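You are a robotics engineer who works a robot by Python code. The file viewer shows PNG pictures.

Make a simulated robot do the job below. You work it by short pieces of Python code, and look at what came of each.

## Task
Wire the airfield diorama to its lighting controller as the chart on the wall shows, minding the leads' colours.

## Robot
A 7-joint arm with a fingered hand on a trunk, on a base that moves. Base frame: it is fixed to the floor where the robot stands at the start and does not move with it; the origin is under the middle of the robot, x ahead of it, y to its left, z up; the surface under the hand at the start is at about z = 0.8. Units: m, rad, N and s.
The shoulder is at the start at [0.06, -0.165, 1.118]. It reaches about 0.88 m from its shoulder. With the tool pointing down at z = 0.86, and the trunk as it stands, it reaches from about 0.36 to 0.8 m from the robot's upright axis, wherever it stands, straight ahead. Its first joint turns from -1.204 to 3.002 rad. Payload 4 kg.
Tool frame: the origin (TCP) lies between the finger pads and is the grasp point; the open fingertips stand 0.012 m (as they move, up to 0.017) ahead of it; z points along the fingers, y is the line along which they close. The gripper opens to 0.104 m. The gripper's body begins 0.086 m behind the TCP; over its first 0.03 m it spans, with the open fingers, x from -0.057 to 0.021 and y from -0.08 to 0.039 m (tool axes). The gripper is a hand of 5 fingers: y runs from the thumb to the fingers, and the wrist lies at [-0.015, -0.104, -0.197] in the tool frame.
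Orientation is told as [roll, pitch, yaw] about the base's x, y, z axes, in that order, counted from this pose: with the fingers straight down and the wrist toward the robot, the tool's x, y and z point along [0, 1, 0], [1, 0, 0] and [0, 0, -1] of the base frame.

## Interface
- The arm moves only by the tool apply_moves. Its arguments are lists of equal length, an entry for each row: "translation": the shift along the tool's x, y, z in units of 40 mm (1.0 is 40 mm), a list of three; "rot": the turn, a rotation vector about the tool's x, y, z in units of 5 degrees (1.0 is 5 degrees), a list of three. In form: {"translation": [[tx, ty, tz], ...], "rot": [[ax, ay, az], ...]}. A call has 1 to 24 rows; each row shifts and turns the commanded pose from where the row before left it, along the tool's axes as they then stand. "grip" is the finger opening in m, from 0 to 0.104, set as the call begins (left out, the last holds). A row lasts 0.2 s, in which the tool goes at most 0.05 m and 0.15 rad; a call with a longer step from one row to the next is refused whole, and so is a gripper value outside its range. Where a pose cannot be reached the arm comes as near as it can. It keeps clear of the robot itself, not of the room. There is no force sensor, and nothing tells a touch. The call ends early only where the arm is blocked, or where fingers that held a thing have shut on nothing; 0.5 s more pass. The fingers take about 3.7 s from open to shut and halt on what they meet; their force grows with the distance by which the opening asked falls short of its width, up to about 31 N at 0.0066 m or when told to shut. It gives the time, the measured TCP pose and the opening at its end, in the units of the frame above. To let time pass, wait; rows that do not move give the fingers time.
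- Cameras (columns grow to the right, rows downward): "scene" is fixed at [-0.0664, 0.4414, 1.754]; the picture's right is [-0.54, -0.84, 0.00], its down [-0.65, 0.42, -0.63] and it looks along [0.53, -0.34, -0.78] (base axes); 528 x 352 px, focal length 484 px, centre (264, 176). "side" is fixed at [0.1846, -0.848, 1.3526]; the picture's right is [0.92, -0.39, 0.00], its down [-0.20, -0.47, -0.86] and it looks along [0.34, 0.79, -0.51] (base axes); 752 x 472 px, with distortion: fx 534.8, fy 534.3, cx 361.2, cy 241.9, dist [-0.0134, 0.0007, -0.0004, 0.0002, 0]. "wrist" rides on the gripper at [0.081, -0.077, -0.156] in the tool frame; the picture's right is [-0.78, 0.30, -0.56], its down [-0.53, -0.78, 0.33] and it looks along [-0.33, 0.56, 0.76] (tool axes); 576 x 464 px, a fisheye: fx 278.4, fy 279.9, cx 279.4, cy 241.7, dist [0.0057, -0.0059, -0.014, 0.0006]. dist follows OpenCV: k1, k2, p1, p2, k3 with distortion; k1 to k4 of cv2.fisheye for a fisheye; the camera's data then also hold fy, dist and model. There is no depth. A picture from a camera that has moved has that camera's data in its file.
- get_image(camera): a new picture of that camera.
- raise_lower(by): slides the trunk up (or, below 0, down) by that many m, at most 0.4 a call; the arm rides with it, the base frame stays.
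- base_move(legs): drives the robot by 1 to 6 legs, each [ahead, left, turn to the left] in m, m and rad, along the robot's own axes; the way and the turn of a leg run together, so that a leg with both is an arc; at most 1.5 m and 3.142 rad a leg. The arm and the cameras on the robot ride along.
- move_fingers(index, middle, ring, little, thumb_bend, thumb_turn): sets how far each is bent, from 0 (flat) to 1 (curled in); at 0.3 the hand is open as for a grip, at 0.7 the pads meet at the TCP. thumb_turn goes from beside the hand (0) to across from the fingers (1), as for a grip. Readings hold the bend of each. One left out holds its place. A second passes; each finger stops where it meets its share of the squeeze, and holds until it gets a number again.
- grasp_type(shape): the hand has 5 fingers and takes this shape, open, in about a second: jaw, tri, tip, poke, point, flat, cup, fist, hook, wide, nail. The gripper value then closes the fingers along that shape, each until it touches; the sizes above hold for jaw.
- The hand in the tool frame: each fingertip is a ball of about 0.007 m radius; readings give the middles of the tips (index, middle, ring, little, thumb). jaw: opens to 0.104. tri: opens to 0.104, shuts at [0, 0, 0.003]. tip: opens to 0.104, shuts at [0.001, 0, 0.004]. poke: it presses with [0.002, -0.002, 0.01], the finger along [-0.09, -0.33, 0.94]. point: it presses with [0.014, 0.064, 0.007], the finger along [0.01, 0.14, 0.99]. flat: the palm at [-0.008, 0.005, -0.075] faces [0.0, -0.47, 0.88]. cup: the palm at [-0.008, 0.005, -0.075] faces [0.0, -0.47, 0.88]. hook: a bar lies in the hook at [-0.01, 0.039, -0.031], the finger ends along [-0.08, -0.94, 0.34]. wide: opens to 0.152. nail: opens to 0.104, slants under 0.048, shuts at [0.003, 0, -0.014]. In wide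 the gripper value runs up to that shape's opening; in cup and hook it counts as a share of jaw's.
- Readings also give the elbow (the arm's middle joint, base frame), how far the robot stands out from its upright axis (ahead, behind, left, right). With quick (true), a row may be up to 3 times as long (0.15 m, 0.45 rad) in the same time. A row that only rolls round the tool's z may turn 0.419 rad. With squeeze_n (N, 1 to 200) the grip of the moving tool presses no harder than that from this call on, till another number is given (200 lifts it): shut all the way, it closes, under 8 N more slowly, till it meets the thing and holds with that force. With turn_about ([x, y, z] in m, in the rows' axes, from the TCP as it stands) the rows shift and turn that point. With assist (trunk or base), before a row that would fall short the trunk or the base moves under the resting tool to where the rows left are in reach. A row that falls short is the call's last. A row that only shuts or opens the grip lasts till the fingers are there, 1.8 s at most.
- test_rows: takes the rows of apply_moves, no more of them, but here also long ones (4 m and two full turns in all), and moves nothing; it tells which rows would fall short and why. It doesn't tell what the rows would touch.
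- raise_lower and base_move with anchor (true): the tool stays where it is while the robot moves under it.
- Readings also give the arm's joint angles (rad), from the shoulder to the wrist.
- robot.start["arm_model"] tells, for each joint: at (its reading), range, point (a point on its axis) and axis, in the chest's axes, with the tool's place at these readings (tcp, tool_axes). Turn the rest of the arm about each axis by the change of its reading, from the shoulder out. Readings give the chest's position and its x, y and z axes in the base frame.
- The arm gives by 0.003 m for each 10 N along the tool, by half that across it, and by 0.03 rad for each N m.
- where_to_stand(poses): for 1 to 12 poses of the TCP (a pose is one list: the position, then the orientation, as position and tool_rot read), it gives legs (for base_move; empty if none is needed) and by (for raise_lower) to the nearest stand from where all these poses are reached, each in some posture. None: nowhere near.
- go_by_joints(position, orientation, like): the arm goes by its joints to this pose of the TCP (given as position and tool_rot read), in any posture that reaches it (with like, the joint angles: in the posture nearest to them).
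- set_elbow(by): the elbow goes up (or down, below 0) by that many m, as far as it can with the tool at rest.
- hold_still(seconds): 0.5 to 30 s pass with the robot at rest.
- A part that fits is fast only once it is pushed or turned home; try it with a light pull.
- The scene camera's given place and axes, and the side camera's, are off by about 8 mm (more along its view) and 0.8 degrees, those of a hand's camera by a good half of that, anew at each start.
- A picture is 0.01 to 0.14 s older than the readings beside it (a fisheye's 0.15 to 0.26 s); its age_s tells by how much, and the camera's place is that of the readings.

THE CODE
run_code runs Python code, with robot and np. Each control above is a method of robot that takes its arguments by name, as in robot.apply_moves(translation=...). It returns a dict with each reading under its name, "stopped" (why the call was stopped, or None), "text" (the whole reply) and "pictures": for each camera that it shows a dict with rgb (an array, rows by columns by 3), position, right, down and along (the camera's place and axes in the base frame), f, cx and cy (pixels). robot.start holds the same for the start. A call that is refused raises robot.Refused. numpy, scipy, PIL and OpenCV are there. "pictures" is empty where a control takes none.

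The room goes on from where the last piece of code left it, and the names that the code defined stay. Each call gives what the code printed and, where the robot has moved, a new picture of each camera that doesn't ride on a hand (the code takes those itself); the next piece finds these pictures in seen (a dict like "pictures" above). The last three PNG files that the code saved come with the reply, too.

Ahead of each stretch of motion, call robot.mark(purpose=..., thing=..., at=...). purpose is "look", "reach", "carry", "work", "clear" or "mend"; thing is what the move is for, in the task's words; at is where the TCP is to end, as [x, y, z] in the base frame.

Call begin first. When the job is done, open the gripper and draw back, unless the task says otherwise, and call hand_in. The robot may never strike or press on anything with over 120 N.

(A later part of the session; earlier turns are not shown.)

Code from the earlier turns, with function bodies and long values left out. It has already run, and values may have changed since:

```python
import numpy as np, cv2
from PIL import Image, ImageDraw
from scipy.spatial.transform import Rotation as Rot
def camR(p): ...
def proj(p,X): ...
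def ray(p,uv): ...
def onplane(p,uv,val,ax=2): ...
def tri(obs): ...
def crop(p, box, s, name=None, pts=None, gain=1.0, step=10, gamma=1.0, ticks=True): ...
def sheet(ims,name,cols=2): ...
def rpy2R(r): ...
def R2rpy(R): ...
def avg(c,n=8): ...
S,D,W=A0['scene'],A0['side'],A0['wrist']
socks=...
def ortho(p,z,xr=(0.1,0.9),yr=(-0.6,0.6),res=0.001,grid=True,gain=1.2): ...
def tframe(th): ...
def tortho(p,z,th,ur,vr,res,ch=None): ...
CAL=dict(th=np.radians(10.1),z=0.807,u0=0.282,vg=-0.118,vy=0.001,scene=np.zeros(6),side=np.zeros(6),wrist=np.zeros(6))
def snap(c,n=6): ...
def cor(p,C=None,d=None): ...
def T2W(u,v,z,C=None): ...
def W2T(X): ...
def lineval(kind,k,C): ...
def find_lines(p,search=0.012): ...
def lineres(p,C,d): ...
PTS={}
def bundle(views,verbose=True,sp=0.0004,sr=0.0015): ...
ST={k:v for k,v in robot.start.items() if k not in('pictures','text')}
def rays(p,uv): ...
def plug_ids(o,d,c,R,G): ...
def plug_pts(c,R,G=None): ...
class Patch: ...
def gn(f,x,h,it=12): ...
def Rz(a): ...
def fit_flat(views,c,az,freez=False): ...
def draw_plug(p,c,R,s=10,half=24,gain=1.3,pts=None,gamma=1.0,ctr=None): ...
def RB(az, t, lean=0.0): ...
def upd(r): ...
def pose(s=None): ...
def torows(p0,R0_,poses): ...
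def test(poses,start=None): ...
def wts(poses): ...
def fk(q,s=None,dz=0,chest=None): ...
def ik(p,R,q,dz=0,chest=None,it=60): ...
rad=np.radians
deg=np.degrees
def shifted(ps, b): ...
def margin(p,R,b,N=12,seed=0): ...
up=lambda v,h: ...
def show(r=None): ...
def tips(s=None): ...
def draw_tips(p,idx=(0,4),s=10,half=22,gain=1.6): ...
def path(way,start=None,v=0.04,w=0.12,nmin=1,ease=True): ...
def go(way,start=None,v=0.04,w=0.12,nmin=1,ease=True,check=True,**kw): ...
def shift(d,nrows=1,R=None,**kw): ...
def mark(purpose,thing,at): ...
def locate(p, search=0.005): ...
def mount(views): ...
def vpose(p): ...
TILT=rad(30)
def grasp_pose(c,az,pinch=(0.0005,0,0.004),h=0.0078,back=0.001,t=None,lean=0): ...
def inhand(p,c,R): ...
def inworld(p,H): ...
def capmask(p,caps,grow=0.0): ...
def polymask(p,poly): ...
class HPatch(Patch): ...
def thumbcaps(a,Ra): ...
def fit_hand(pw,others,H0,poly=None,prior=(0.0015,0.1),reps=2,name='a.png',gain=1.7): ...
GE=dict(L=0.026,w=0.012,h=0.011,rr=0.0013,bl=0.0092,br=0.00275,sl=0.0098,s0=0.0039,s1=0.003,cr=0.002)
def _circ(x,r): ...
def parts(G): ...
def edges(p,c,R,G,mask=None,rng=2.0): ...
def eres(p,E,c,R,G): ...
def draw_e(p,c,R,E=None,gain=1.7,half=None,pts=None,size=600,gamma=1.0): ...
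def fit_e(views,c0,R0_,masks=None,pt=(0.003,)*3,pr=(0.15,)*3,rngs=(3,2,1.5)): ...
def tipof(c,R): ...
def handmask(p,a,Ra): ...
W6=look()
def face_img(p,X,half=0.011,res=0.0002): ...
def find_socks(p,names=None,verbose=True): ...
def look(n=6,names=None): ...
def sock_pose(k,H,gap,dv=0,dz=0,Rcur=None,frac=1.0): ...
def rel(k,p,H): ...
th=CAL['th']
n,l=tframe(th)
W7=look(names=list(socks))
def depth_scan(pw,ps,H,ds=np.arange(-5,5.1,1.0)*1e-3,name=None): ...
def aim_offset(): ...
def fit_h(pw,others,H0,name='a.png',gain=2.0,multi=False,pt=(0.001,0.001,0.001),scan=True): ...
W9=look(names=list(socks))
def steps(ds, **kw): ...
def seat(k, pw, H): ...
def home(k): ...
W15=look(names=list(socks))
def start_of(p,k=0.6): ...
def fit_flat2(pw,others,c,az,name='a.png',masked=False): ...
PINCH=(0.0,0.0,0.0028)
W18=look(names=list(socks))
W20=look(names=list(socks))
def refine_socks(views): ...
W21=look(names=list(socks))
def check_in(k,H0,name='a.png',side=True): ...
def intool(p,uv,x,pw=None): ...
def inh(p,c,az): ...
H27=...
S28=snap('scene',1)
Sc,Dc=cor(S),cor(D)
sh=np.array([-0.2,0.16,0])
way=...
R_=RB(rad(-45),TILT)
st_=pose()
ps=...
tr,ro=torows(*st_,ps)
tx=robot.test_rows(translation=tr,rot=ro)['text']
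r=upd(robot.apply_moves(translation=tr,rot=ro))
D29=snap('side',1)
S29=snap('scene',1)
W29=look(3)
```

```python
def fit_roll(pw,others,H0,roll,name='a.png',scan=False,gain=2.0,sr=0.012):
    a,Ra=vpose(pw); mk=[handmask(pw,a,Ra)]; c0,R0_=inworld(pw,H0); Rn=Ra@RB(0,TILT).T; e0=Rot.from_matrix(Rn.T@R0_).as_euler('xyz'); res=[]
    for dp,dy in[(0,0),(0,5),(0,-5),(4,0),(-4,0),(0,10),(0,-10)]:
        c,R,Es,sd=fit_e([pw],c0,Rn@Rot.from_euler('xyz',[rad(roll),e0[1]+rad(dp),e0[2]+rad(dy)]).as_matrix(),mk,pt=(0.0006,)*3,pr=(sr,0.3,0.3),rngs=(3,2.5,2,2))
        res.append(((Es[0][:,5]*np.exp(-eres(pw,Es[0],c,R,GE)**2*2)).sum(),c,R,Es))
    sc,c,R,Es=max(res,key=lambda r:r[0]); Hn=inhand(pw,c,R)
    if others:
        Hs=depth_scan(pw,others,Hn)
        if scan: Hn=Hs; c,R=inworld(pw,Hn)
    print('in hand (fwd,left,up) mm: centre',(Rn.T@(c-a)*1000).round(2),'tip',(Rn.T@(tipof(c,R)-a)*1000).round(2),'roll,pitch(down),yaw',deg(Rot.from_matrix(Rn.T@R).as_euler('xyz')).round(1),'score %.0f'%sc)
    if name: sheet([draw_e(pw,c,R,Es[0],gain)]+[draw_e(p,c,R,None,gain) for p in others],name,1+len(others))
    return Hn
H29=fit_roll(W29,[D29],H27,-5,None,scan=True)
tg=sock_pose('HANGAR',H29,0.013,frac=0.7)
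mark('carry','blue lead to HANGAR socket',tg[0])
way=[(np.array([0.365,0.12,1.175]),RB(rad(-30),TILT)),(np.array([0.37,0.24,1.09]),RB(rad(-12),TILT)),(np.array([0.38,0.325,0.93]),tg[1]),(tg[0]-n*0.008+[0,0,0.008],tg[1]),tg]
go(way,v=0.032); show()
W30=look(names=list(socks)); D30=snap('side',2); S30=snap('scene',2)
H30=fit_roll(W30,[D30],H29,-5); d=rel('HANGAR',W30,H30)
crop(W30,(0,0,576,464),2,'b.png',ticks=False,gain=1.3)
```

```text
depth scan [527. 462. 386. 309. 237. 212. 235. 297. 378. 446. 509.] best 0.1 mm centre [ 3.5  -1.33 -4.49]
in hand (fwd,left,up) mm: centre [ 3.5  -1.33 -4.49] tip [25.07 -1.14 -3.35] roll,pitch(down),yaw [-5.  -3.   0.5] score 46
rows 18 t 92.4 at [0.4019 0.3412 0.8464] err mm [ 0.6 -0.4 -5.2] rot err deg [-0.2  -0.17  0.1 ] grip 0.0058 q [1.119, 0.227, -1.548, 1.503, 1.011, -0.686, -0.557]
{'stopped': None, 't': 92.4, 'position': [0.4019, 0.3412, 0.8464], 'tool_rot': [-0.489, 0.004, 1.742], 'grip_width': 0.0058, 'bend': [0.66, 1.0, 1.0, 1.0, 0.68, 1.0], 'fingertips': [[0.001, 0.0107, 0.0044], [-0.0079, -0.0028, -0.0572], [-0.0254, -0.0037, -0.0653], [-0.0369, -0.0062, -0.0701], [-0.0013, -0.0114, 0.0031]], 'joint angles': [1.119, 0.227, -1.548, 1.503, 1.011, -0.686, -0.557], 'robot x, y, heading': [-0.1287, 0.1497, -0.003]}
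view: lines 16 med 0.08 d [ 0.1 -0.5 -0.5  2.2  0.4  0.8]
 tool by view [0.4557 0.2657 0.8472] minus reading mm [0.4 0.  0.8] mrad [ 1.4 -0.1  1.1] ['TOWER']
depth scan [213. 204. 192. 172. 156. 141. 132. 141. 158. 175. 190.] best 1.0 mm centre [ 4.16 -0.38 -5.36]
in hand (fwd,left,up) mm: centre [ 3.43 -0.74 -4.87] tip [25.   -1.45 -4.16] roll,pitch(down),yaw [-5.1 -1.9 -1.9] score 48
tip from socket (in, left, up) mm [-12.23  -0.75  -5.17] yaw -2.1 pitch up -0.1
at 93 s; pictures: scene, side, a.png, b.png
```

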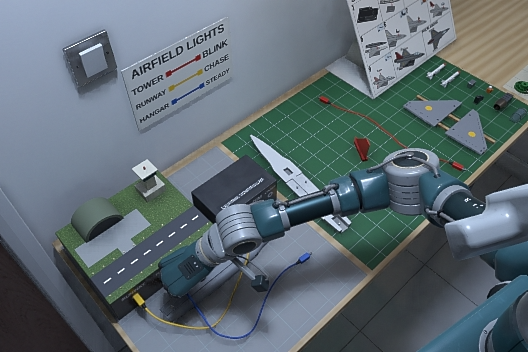

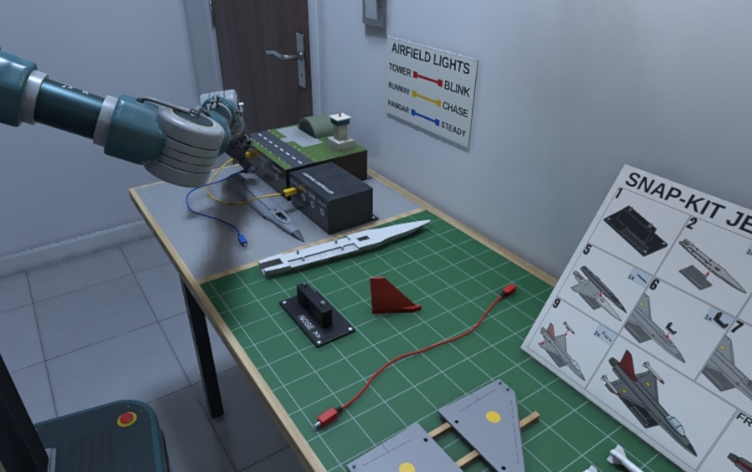

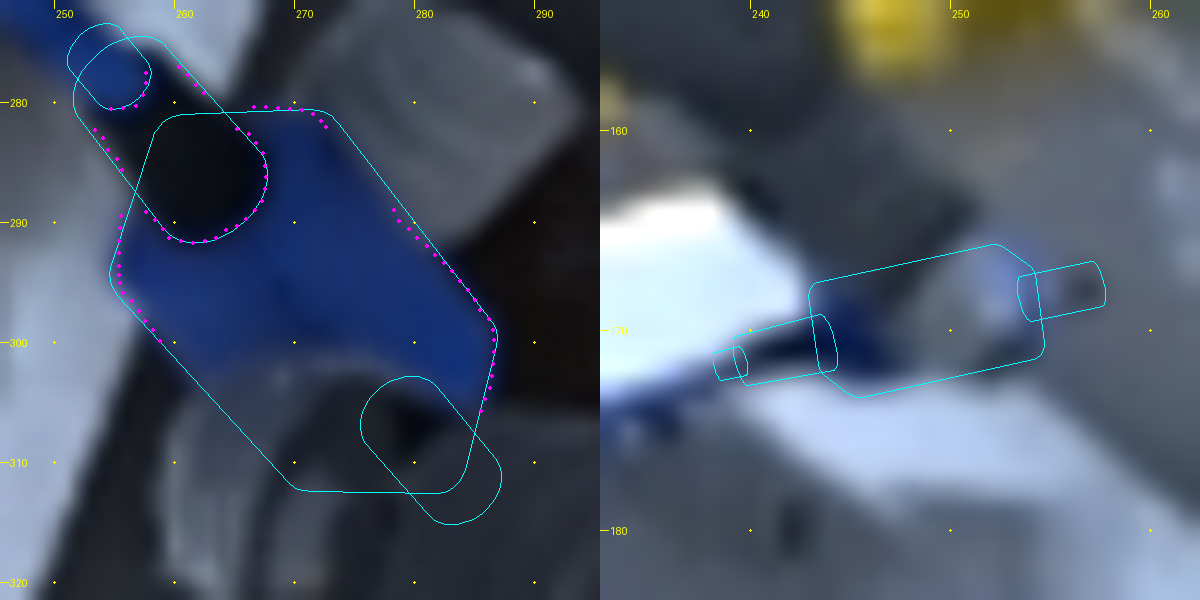

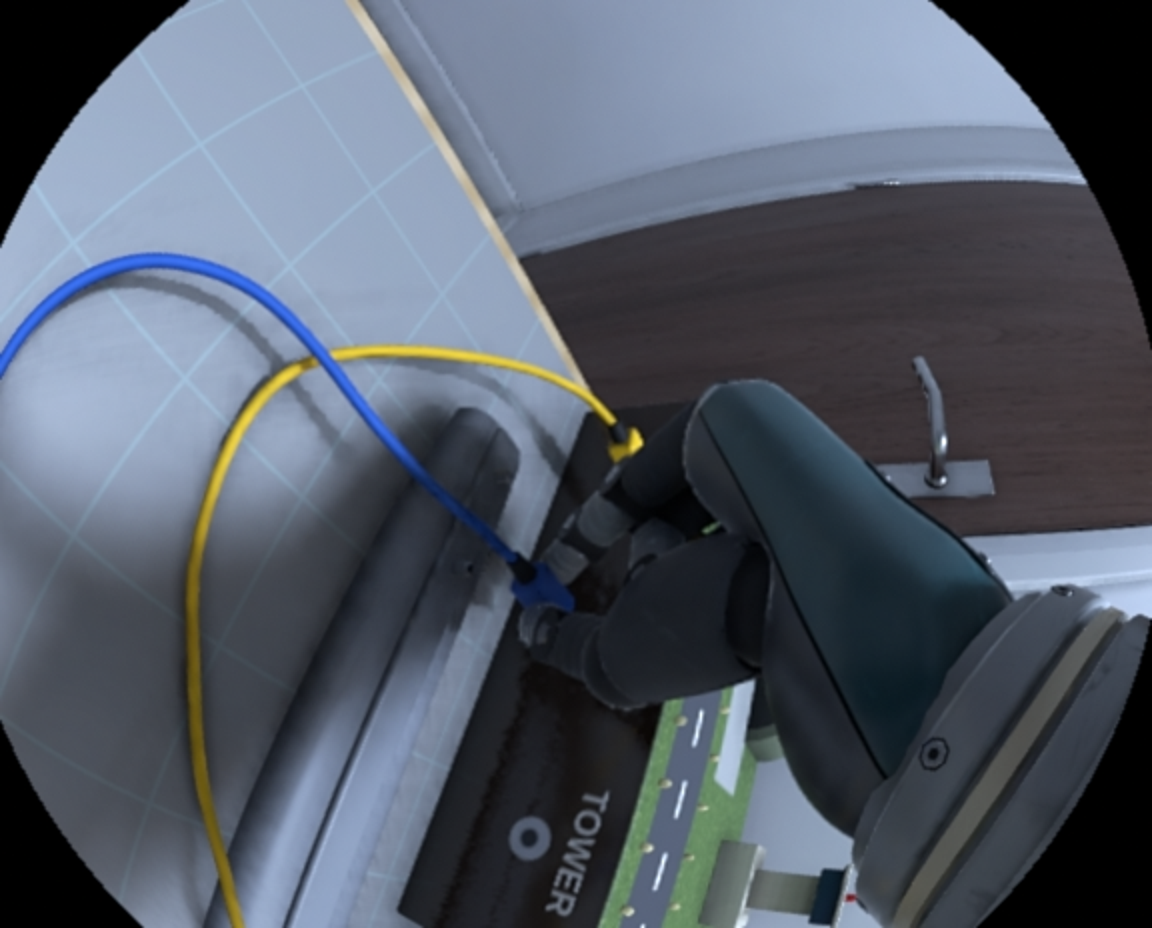

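```python
def to_mouth(k,pw,H,thing,gap=0.0022):
    a=vpose(pw); tg=sock_pose(k,H,gap,Rcur=a[1]); mid=sock_pose(k,H,gap+0.003,Rcur=a[1])
    mark('carry',thing,tg[0]); go([mid,tg],start=start_of(pw,0.7),v=0.004,w=0.03,nmin=3)
to_mouth('HANGAR',W30,H30,'blue lead to HANGAR socket')
W31=look(names=list(socks)); D31=snap('side',2)
H31=fit_roll(W31,[D31],H30,-5); d=rel('HANGAR',W31,H31); print('aim-now',W2T(aim_offset()).mean(0)*1000)
```

```text
aim-now [1.4 0.3 2.7]
rows 4 t 93.8 at [0.4138 0.3431 0.8534] err mm [1.7 0.2 1.1] rot err deg [ 0.08  0.1  -0.29] grip 0.0058 q [1.143, 0.216, -1.546, 1.457, 1.11, -0.672, -0.656]
view: lines 14 med 0.07 d [ 1.4 -0.1 -0.1  0.7 -2.3  0.2]
 tool by view [0.4663 0.2656 0.8526] minus reading mm [-1.1  0.1 -0.8] mrad [ 1.  -0.6 -0.8] ['TOWER']
depth scan [162. 156. 145. 131. 119. 110. 104. 104. 110. 120. 130.] best 1.5 mm centre [ 4.44 -0.21 -5.82]
in hand (fwd,left,up) mm: centre [ 3.27 -0.78 -5.05] tip [24.85 -1.48 -4.45] roll,pitch(down),yaw [-4.7 -1.6 -1.9] score 48
tip from socket (in, left, up) mm [-1.75 -0.12 -0.  ] yaw -0.3 pitch up -0.3
aim-now [-1.6515  0.3783 -0.9074]
at 94 s; pictures: scene, side, a.png
```

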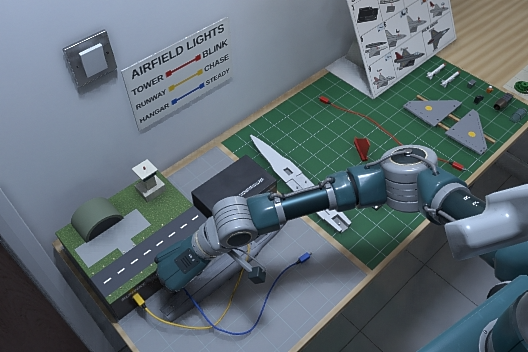

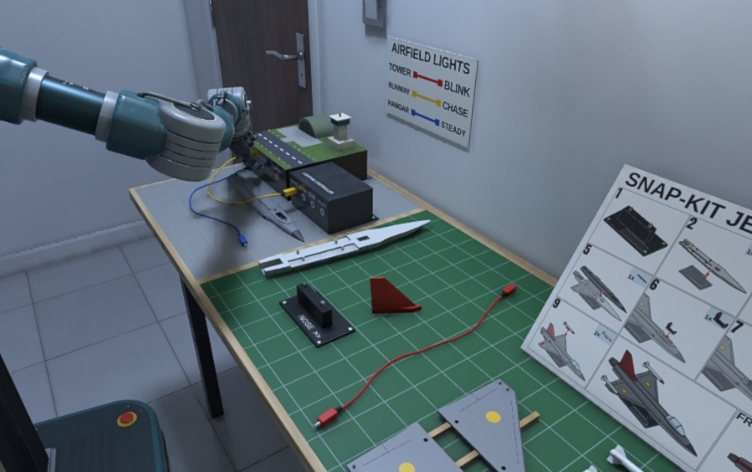

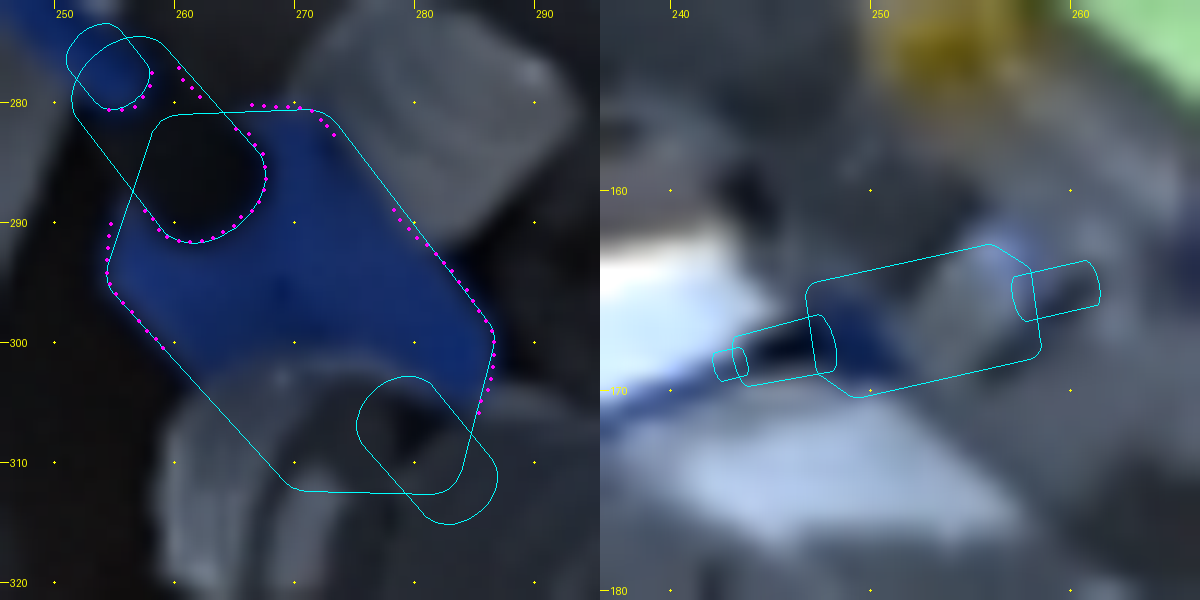

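```python
def check_in(k,H0,name='a.png',side=True,roll=0):
    pw=look(names=list(socks)); Hn=fit_roll(pw,[],H0,roll,None,sr=0.03); d=rel(k,pw,Hn); Hs=seat(k,pw,Hn)
    if name:
        ims=[draw_e(pw,*inworld(pw,Hs),gain=2.2),draw_e(pw,*home(k),gain=2.2)]
        if side: pd=snap('side',2); ims.append(draw_e(pd,*home(k),gain=2.2))
        sheet(ims,name,len(ims))
    return pw,Hn,Hs,d
mark('work','blue plug into HANGAR socket',pose()[0]+n*0.013)
steps([(1.3,0,0),(1.3,0,0),(1.6,0,0),(1.8,0,0),(2,0,0)],grip=0.0,squeeze_n=15)
W32,H32,Hs,d=check_in('HANGAR',H31,'a.png',roll=-4)
turn=deg(np.arccos(H32[1][:,0]@H31[1][:,0])); print('turn',turn)
if d[0]>2.3 and turn<4.5:
    steps([(2,0,0),(2,-0.5,-0.2),(2,-0.6,-0.2),(2,-0.6,-0.2),(2,-0.6,-0.2),(2,-0.4,0)])
    W33,H33,Hs,d=check_in('HANGAR',H32,'b.png',roll=-4)
```

```text
asked [8. 0. 0.] moved [ 5.   1.2 -0.1] rot [-0.489, 0.001, 1.774] grip 0.0073 tips [0.0006, 0.0104, 0.0046] [0.0, -0.0119, 0.0032] None aim-now [ 0.7 -1.1 -0.7]
view: lines 15 med 0.06 d [ 0.5 -0.7  0.6  1.1  0.2 -0.2]
 tool by view [0.4724 0.2664 0.8533] minus reading mm [-0.  -0.4  0. ] mrad [ 0.5  0.4 -1.5] ['TOWER']
in hand (fwd,left,up) mm: centre [ 2.39 -0.71 -6.07] tip [23.95 -1.89 -5.93] roll,pitch(down),yaw [-2.8 -0.4 -3.1] score 47
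tip from socket (in, left, up) mm [ 3.37  0.18 -0.81] yaw -1.6 pitch up -1.6
if on the axis: gap of body to face 6.5 mm, off axis [-0.04 -0.03] depth change -1.1
turn 1.7474174468477903
asked [12.  -2.7 -0.8] moved [ 7.7 -0.3  0. ] rot [-0.484, 0.004, 1.777] grip 0.0075 tips [0.0021, 0.0088, 0.0033] [0.001, -0.0117, 0.0024] None aim-now [ 5.8 -3.3 -1.5]
view: lines 15 med 0.06 d [ 0.2  0.7  0.2  0.9 -0.9 -0.2]
 tool by view [0.4801 0.2663 0.8524] minus reading mm [ 0.  -0.1 -0.9] mrad [ 1.  -1.6  1.9] ['TOWER']
in hand (fwd,left,up) mm: centre [ 2.01 -0.35 -6.22] tip [23.55 -1.34 -4.99] roll,pitch(down),yaw [-5.1 -3.3 -2.6] score 46
tip from socket (in, left, up) mm [10.64  0.83 -0.85] yaw -0.8 pitch up 1.1
if on the axis: gap of body to face -0.1 mm, off axis [0.13 0.1 ] depth change -2.1
at 97 s; pictures: scene, side, a.png, b.png
```

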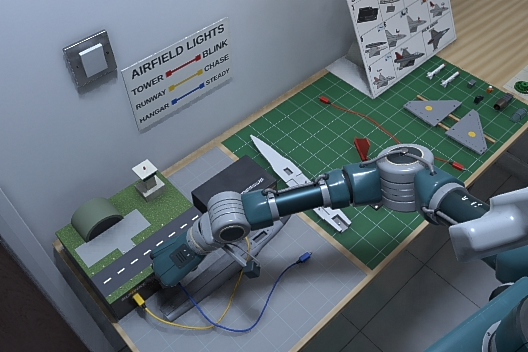

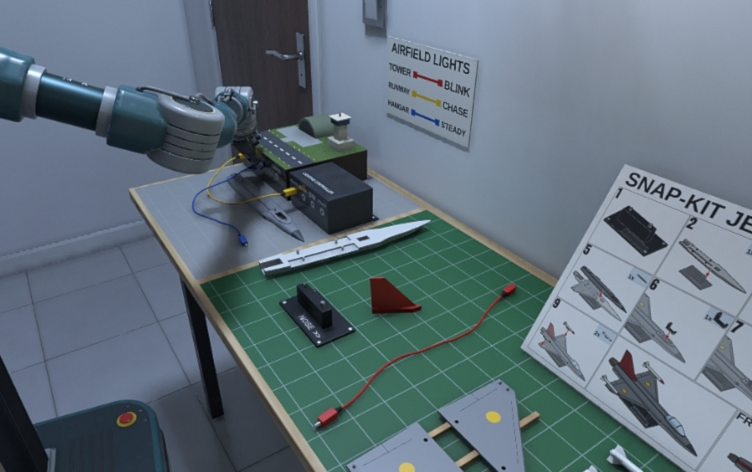

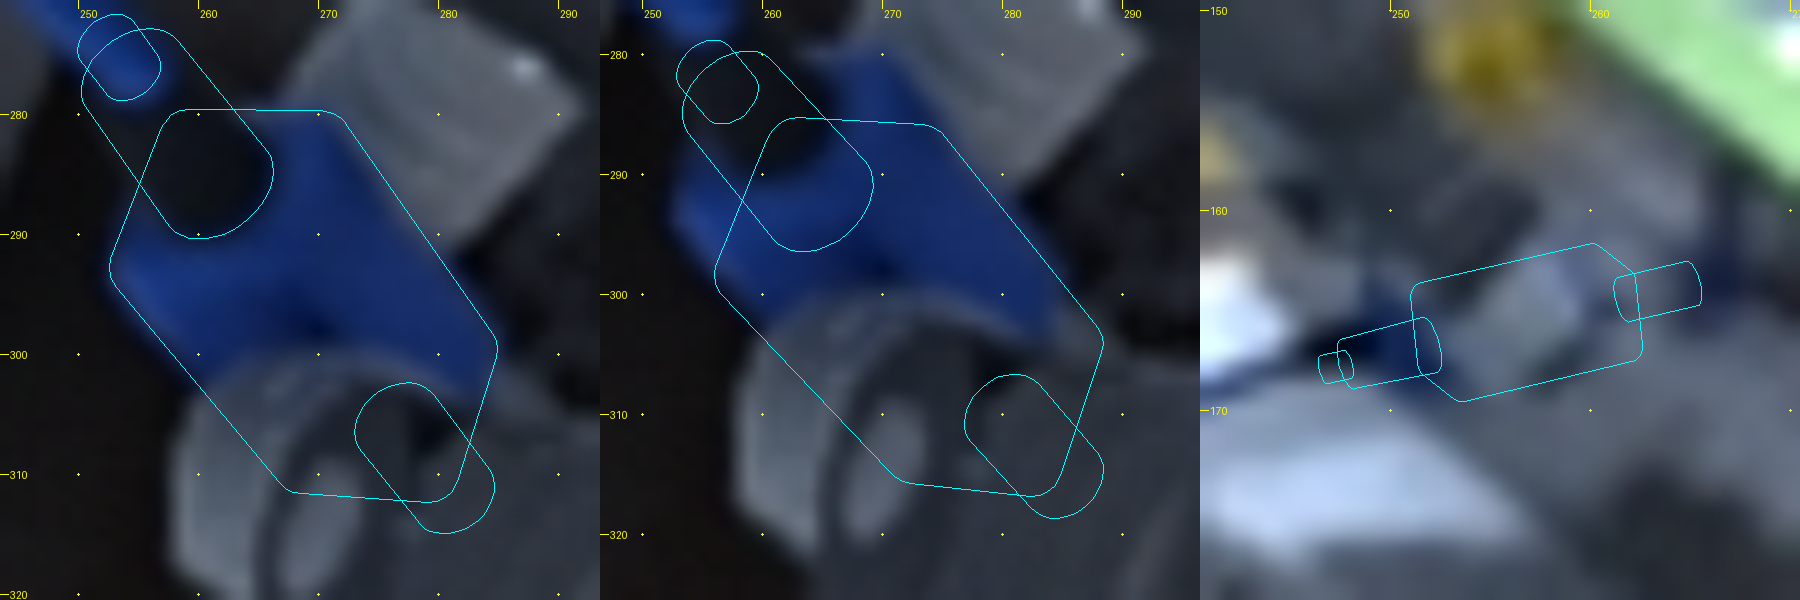

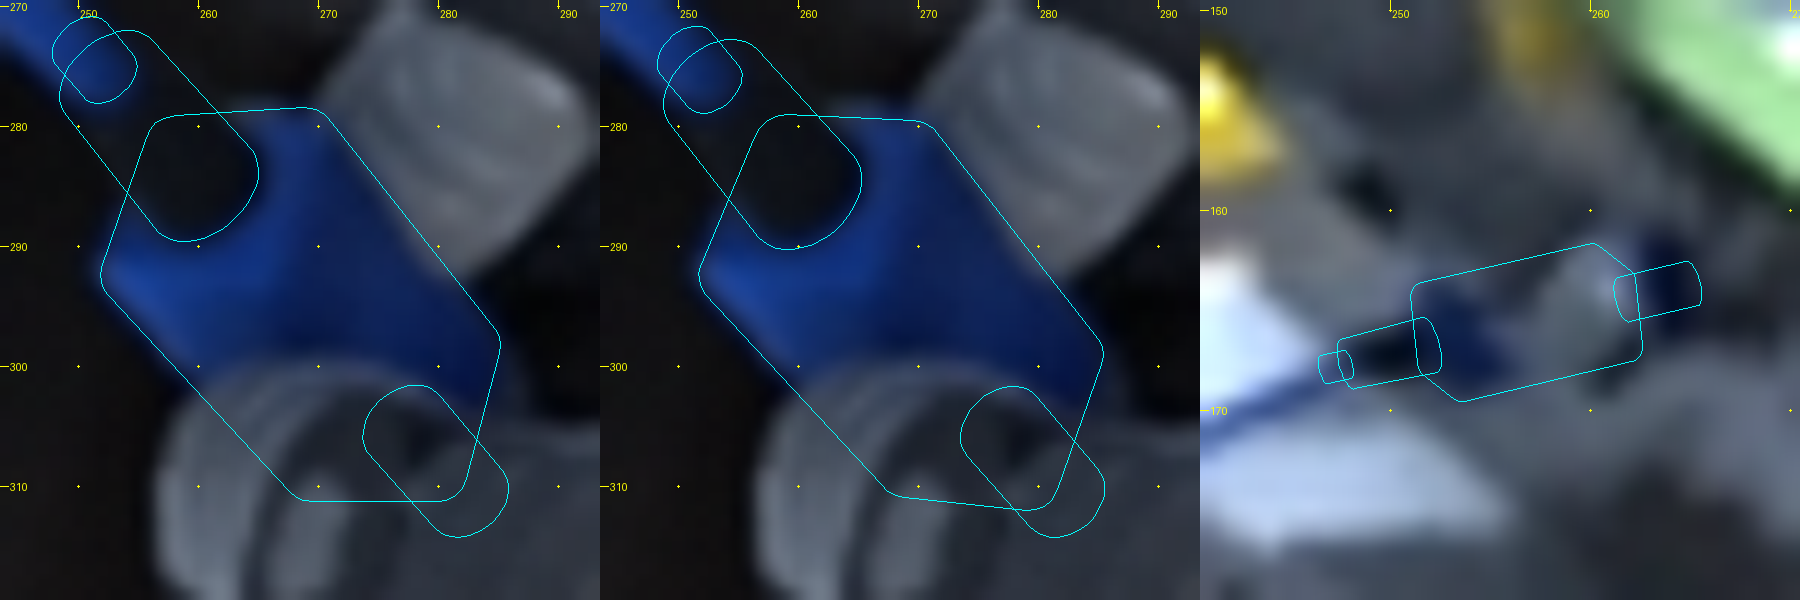

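```python
mark('work','light pull on blue plug in HANGAR',pose()[0]-n*0.003)
steps([(-3,1.2,0.3),(-3,1.2,0.3),(-2.3,0.6,0),(-1.5,0.3,0),(-1.0,0,0)])
W34,H34,Hs,d=check_in('HANGAR',Hs,'a.png',roll=-4)
S34=snap('scene',2); D34=snap('side',2)
X=tri([(cor(S34),(305,257.5)),(cor(D34),(243,241))])[0]; print(X); X[2]=CAL['z']+0.006
B1=fit_flat([S34,D34],X,rad(-85)); print(B1[0],W2T(B1[0]),deg(B1[1]))
sheet([draw_e(p,B1[0],Rz(B1[1]),gain=1.3,half=15) for p in(S34,D34)],'b.png',2)
g=grasp_pose(B1[0],B1[1],PINCH,h=0.0076); p0,R0c=pose()
print(test([(p0-n*0.008+[0,0,0.035],R0c),(np.array([0.36,0.19,0.895]),RB(rad(-45),TILT)),up(g,0.025),g,up(g,0.05),(PTS['STEADY']-n*0.04,RB(th,TILT))]))
```

```text
asked [-10.8   3.3   0.6] moved [-4.7 -0.9 -1.4] rot [-0.494, 0.005, 1.771] grip 0.0075 tips [0.0011, 0.0104, 0.0031] [-0.0023, -0.0106, 0.0025] None aim-now [0.3 0.5 0.5]
view: lines 13 med 0.07 d [ 0.6 -0.2  0.3  0.5 -0.2  2.3]
 tool by view [0.4774 0.2653 0.8521] minus reading mm [ 2.  -0.2  0.2] mrad [-0.2  3.   2.5] ['TOWER']
in hand (fwd,left,up) mm: centre [ 1.61 -1.53 -3.91] tip [23.2  -1.37 -3.32] roll,pitch(down),yaw [-4.9 -1.6  0.4] score 39
tip from socket (in, left, up) mm [ 7.67 -0.4   0.7 ] yaw 2.0 pitch up -0.3
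if on the axis: gap of body to face 0.1 mm, off axis [-0.06 -0.04] depth change 1.5
[0.3271 0.0746 0.8079]
[0.3274 0.0757 0.8084] [0.3356 0.0173 0.8084] -86.13379595544572
every row is in reach
fingertips at the last pose, as now bent (base frame): [[0.451, 0.064, 0.845], [0.431, 0.048, 0.903], [0.442, 0.049, 0.917], [0.45, 0.049, 0.928], [0.457, 0.044, 0.847]]
at 98 s; pictures: scene, side, a.png, b.png
```

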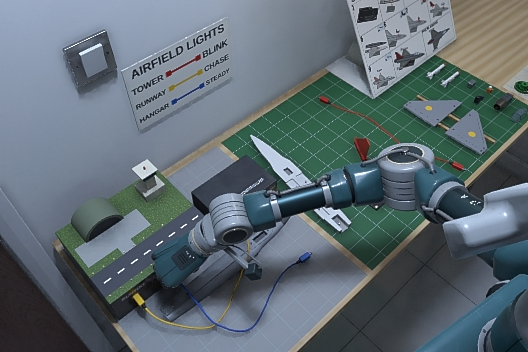

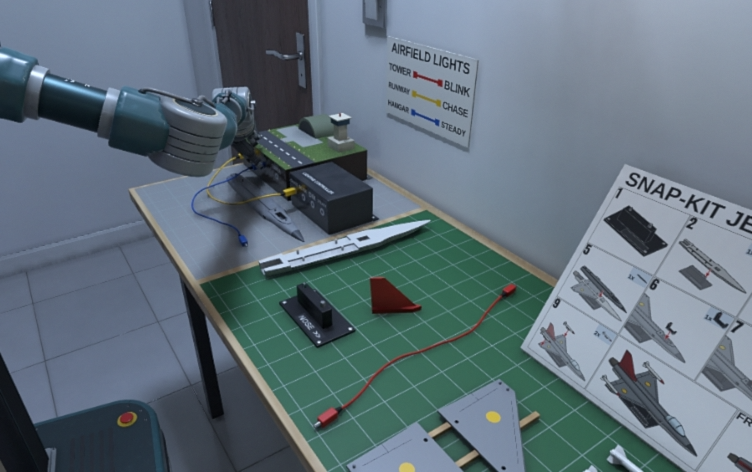

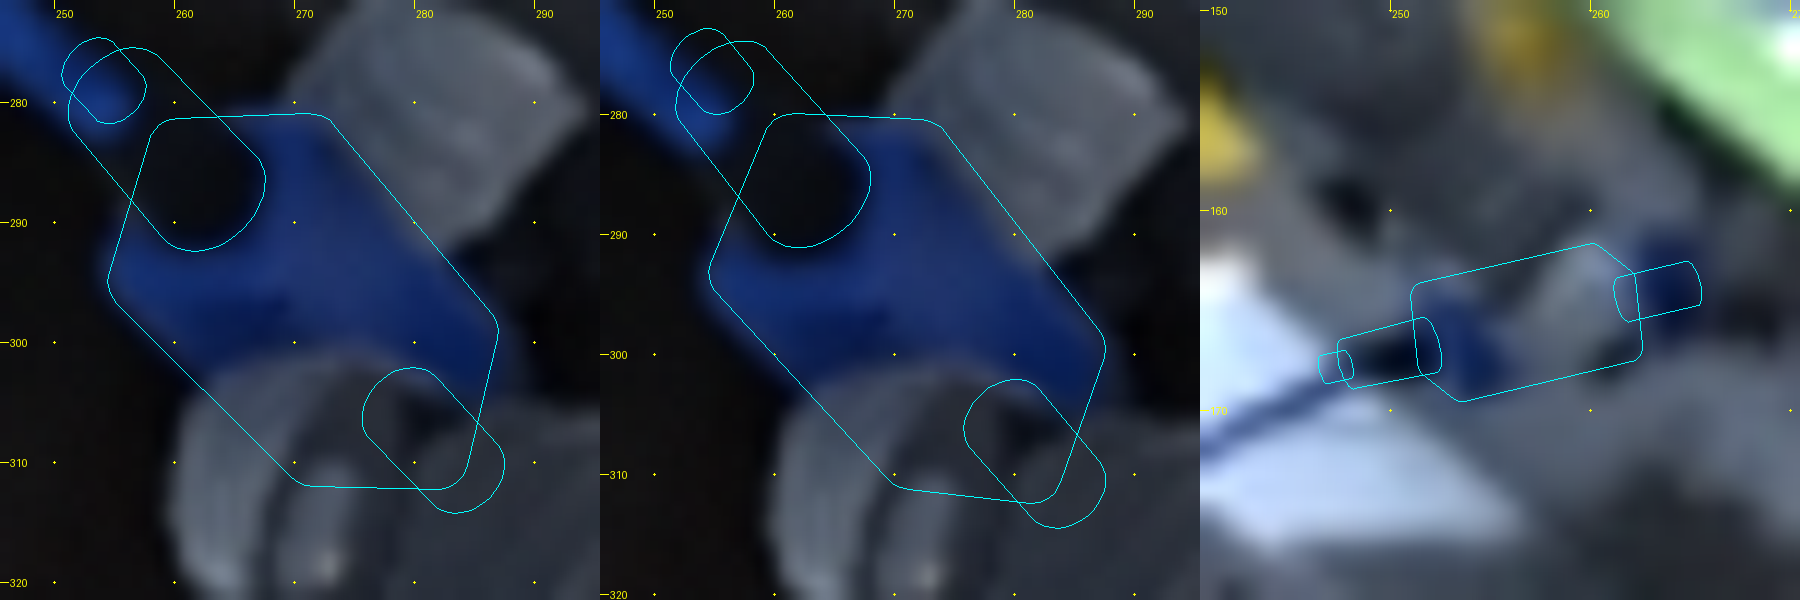

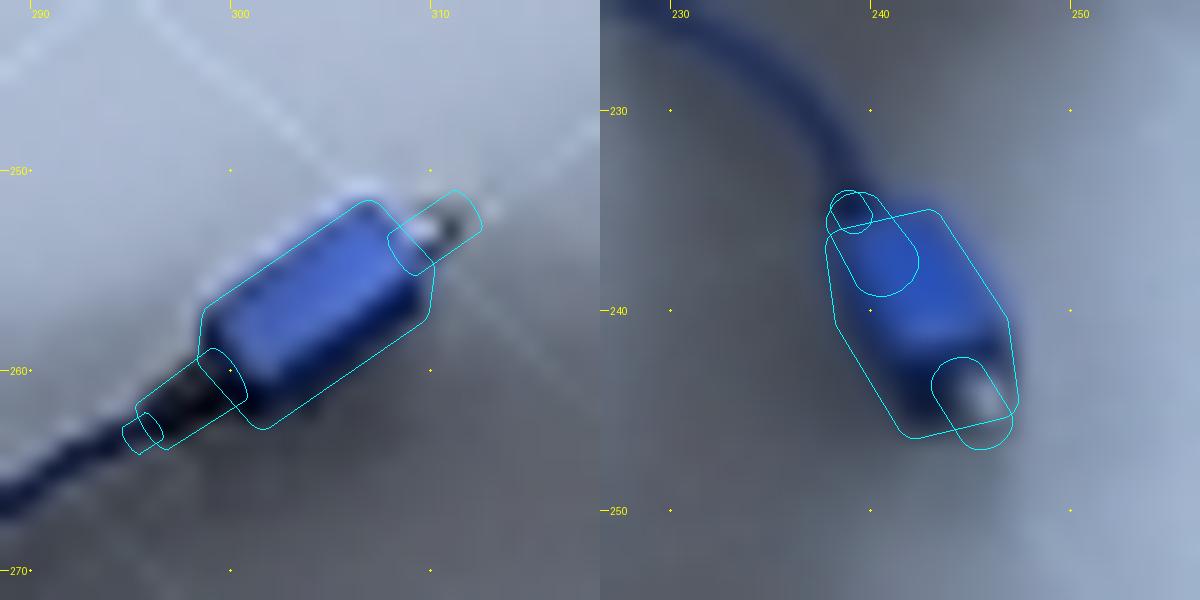

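```python
mark('clear','blue plug in HANGAR',pose()[0]-n*0.006+[0,0,0.035])
steps([(0,0,0)],grip=0.024)
p0,R0c=pose()
mark('reach','blue lead, second plug',g[0])
go([(p0-n*0.006+[0,0,0.035],R0c),(np.array([0.36,0.19,0.895]),RB(rad(-45),TILT)),up(g,0.025)],v=0.035); show(); print(ST['elbow'])
W35=look(names=list(socks)); D35=snap('side',2)
B1b=fit_flat2(W35,[D35],B1[0],B1[1]); inh(W35,*B1b)
```

```text
asked [0 0 0] moved [0.1 0.6 0.6] rot [-0.492, 0.005, 1.773] grip 0.0241 tips [0.0009, 0.0188, 0.0048] [-0.0003, -0.0198, 0.0028] None aim-now [-0.2 -0.2  0.2]
rows 17 t 103.8 at [0.3257 0.0779 0.8384] err mm [-1.5 -0.2  0.9] rot err deg [0.2  0.13 0.32] grip 0.0241 q [0.778, 0.482, -1.377, 2.012, 0.065, -1.901, 0.99]
{'stopped': None, 't': 103.8, 'position': [0.3257, 0.0779, 0.8384], 'tool_rot': [-0.52, 0.002, 0.073], 'grip_width': 0.0241, 'bend': [0.6, 0.93, 0.95, 0.96, 0.61, 1.0], 'fingertips': [[0.0009, 0.0188, 0.0048], [-0.0088, -0.0038, -0.048], [-0.0252, -0.0069, -0.0552], [-0.036, -0.0093, -0.061], [-0.0003, -0.0198, 0.0028]], 'joint angles': [0.778, 0.482, -1.377, 2.012, 0.065, -1.901, 0.99], 'robot x, y, heading': [-0.1287, 0.1497, -0.003]}
[0.1543, -0.1581, 0.9987]
view: lines 33 med 0.04 d [ 1.5 -0.2  0.3  0.3 -0.4  3.7]
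 tool by view [0.3368 0.0204 0.8382] minus reading mm [ 2.5  0.7 -0.2] mrad [ 1.  -1.3  2.6] ['BLINK', 'DIM', 'STEADY']
plug [0.3279 0.0757 0.8084] -86.0 score 53
plug in hand (fwd,left,up) [  3.4  -0.4 -29.7] rpy [ 0.  -0.3 -0.3]
at 104 s; pictures: scene, side, a.png
```

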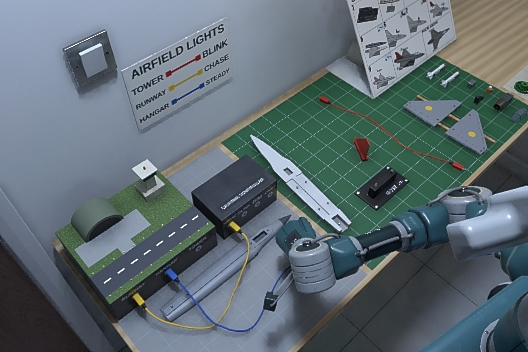

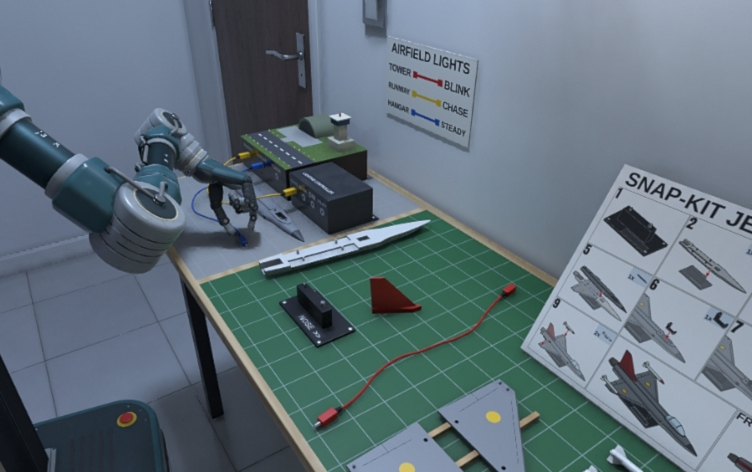

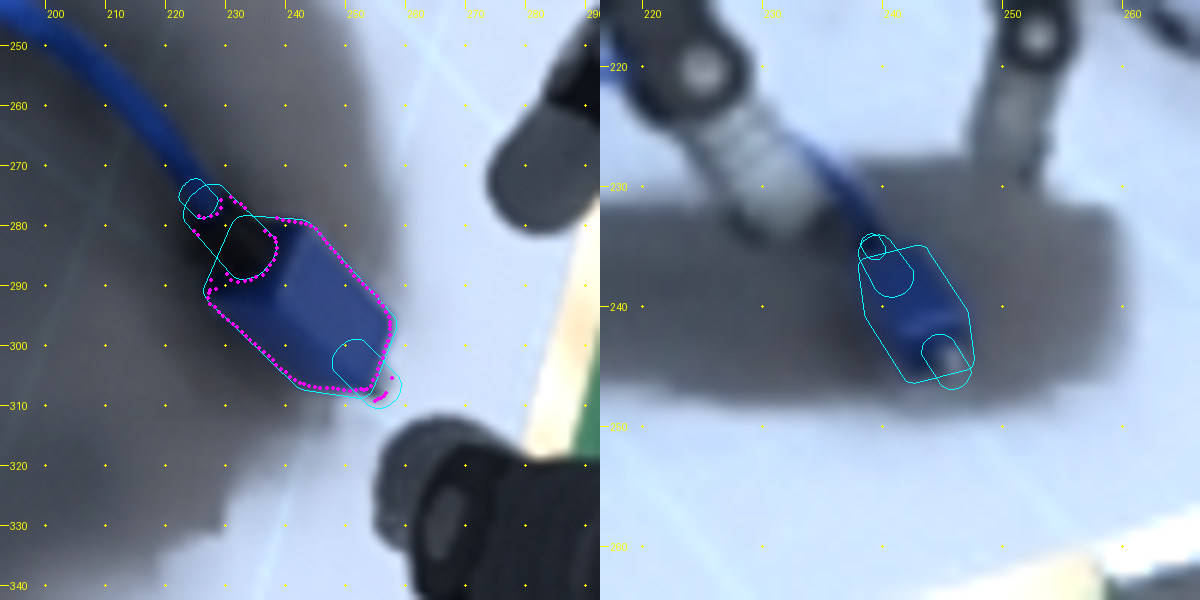

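```python
def pick(pw,P_,thing,h=0.0074):
    g=grasp_pose(*P_,PINCH,h=h,back=0.001); mark('reach',thing,g[0])
    go([up(g,0.011),g],start=start_of(pw,0.8),v=0.009)
    p1=look(names=list(socks)); P2=fit_flat2(p1,[],*P_,name='a.png',masked=True); v=inh(p1,*P2)
    if -5.6<v[2] and abs(v[1])<3.0 and -0.3<v[0]<5:
        steps([(0,0,0)],grip=0.0,squeeze_n=7)
        p2=look(names=list(socks)); pd=snap('side',2)
        return p2,fit_roll(p2,[pd],inhand(p2,P2[0]-g[1][:,1]*(v[1]+0.4)/1000,Rz(P2[1])),-1.5,'b.png')
    print('not closed'); return p1,None
W36,H36=pick(W35,B1b,'blue lead, second plug')
```

```text
aim-now [ 2.3 -0.3 -0.5]
rows 4 t 105.0 at [0.3251 0.0778 0.8122] err mm [-2.6 -0.3 -0.1] rot err deg [-0.12 -0.24 -0.29] grip 0.0241 q [0.742, 0.478, -1.403, 1.963, 0.017, -1.855, 1.018]
view: lines 27 med 0.04 d [ 0.8 -0.3  0.8 -2.4 -0.7 -1. ]
 tool by view [0.3345 0.0192 0.8132] minus reading mm [ 0.8 -0.6  1. ] mrad [0.2 1.  0.2] ['BLINK', 'DIM', 'STEADY']
plug [0.3279 0.0757 0.8084] -86.0 score 43
plug in hand (fwd,left,up) [ 1.8  1.7 -4.7] rpy [-0.2  0.1  0.3]
asked [0 0 0] moved [-0.9  0.7  0.1] rot [-0.526, -0.006, 0.065] grip 0.006 tips [0.0013, 0.0115, 0.0035] [0.0002, -0.0095, 0.0032] None aim-now [ 1.9 -1.9 -0.2]
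view: lines 28 med 0.03 d [ 0.7 -0.6  0.3 -1.8 -1.6 -0.7]
 tool by view [0.3351 0.0193 0.8129] minus reading mm [ 2.3 -1.2  0.6] mrad [ 0.7 -0.3  0.7] ['BLINK', 'DIM', 'STEADY']
depth scan [178. 163. 144. 123. 106.  92.  83.  78.  81.  90. 102.] best 2.1 mm centre [ 3.04  1.78 -5.05]
in hand (fwd,left,up) mm: centre [ 1.45  0.96 -3.99] tip [23.04  1.16 -4.35] roll,pitch(down),yaw [-1.3  1.   0.5] score 35
at 107 s; pictures: scene, side, a.png, b.png
```

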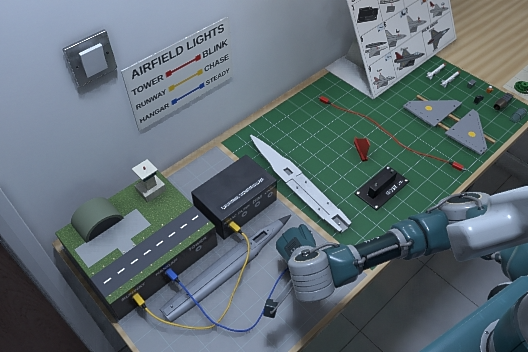

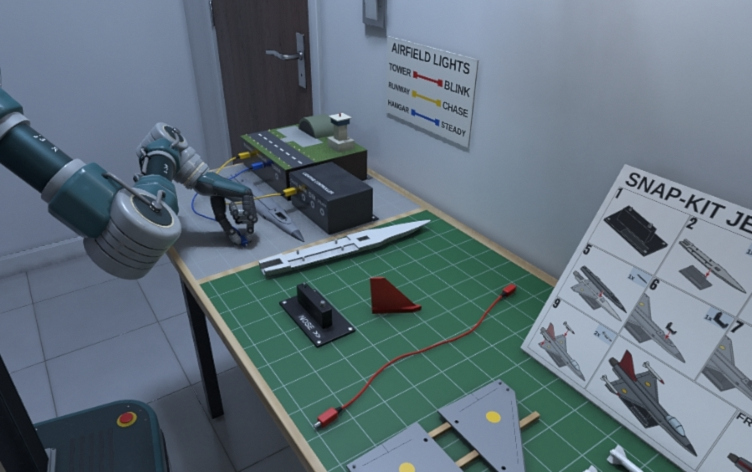

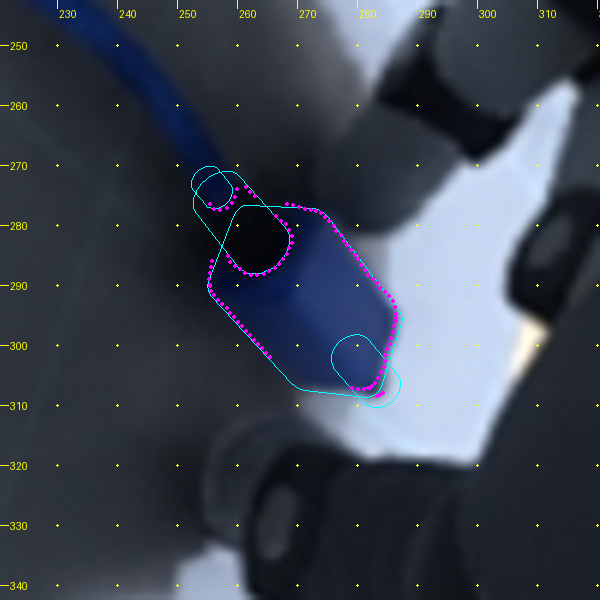

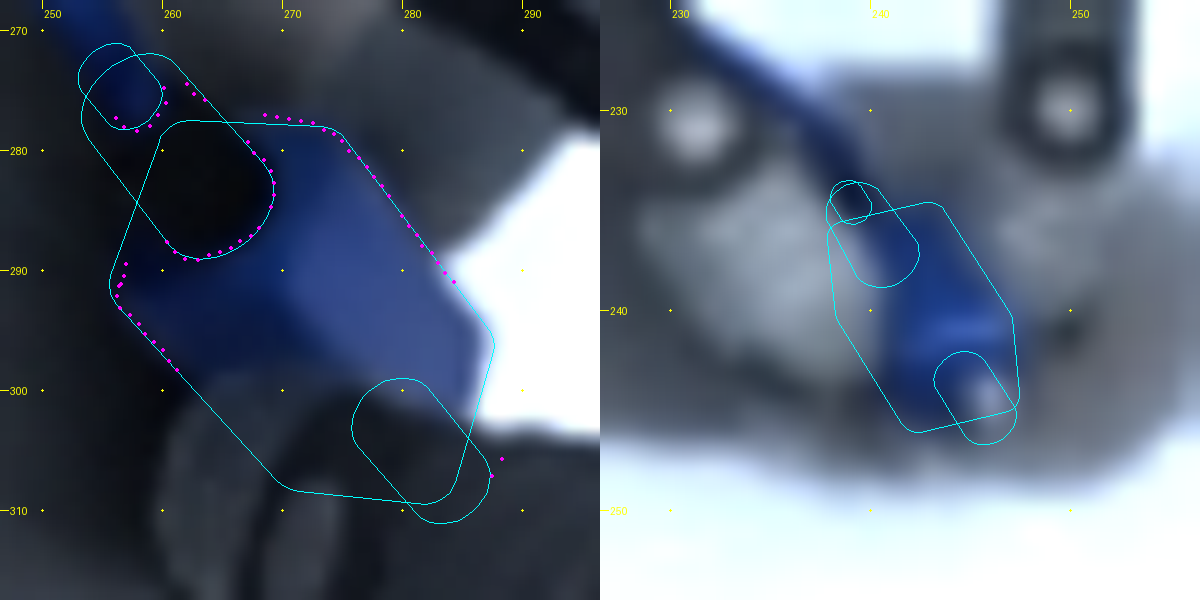

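```python
a,Ra=vpose(W36); tg=sock_pose('STEADY',H36,0.012)
mark('carry','blue lead to STEADY socket',tg[0])
go([(a+[0.003,0,0.03],Ra),(tg[0]-n*0.025+[0,0,0.004],tg[1]),tg],start=start_of(W36,1.0),v=0.02,grip=0.0,squeeze_n=13); show()
W37=look(names=list(socks)); D37=snap('side',2)
H37=fit_roll(W37,[D37],H36,-1); rel('STEADY',W37,H37)
refine_socks([S,D,W6,W7,W9,W15,W18,W20,W21,W35,W36,W37]); locate(W37); rel('STEADY',W37,H37)
im,V_,Z_=face_img(W35,(PTS['BLINK']+PTS['DIM'])/2,half=0.09,res=0.0002); Image.fromarray(np.clip(im[250:650]*1.8,0,255).astype(np.uint8)).save('b.png')
```

```text
aim-now [ 1.9 -1.9 -0.2]
rows 18 t 110.7 at [0.4526 0.056  0.8498] err mm [-2.9  2.3 -1.6] rot err deg [-0.01  0.38 -0.15] grip 0.0058 q [1.349, 0.841, -1.819, 1.602, 1.969, -0.443, -1.536]
{'stopped': None, 't': 110.7, 'position': [0.4526, 0.056, 0.8498], 'tool_rot': [-0.534, -0.001, 1.735], 'grip_width': 0.0058, 'bend': [0.65, 1.0, 1.0, 1.0, 0.68, 1.0], 'fingertips': [[0.0013, 0.0115, 0.0035], [-0.0079, -0.002, -0.0591], [-0.0252, -0.0048, -0.066], [-0.0375, -0.0061, -0.0711], [0.0002, -0.0095, 0.0032]], 'joint angles': [1.349, 0.841, -1.819, 1.602, 1.969, -0.443, -1.536], 'robot x, y, heading': [-0.1287, 0.1497, -0.003]}
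view: lines 36 med 0.04 d [ 1.   0.6 -0.4 -0.2  0.8 -0.1]
 tool by view [ 0.4554 -0.0237  0.8507] minus reading mm [-0.   0.2  0.9] mrad [-0.4  0.7  0.4] ['TOWER']
depth scan [231. 209. 185. 164. 144. 133. 129. 142. 167. 198. 234.] best 0.6 mm centre [ 1.94  1.15 -4.75]
in hand (fwd,left,up) mm: centre [ 1.51  0.93 -4.46] tip [23.11  0.75 -4.44] roll,pitch(down),yaw [-0.9 -0.1 -0.5] score 50
tip from socket (in, left, up) mm [-14.49   2.53  -0.96] yaw -1.1 pitch up 0.6
RUNWAY 3 [0.4931 0.3453 0.8471]
HANGAR 9 [0.4927 0.2649 0.8474]
TOWER 7 [0.4929 0.1851 0.8473]
CHASE 3 [0.4928 0.0939 0.8474]
BLINK 6 [0.4932 0.0541 0.8472]
DIM 6 [0.4933 0.014  0.8471]
STEADY 4 [ 0.4931 -0.0257  0.8473]
view: lines 36 med 0.06 d [ 1.   0.6 -0.5  0.1  0.6  0.1]
tip from socket (in, left, up) mm [-14.56   2.52  -0.86] yaw -1.1 pitch up 0.6
at 111 s; pictures: scene, side, a.png, b.png
```

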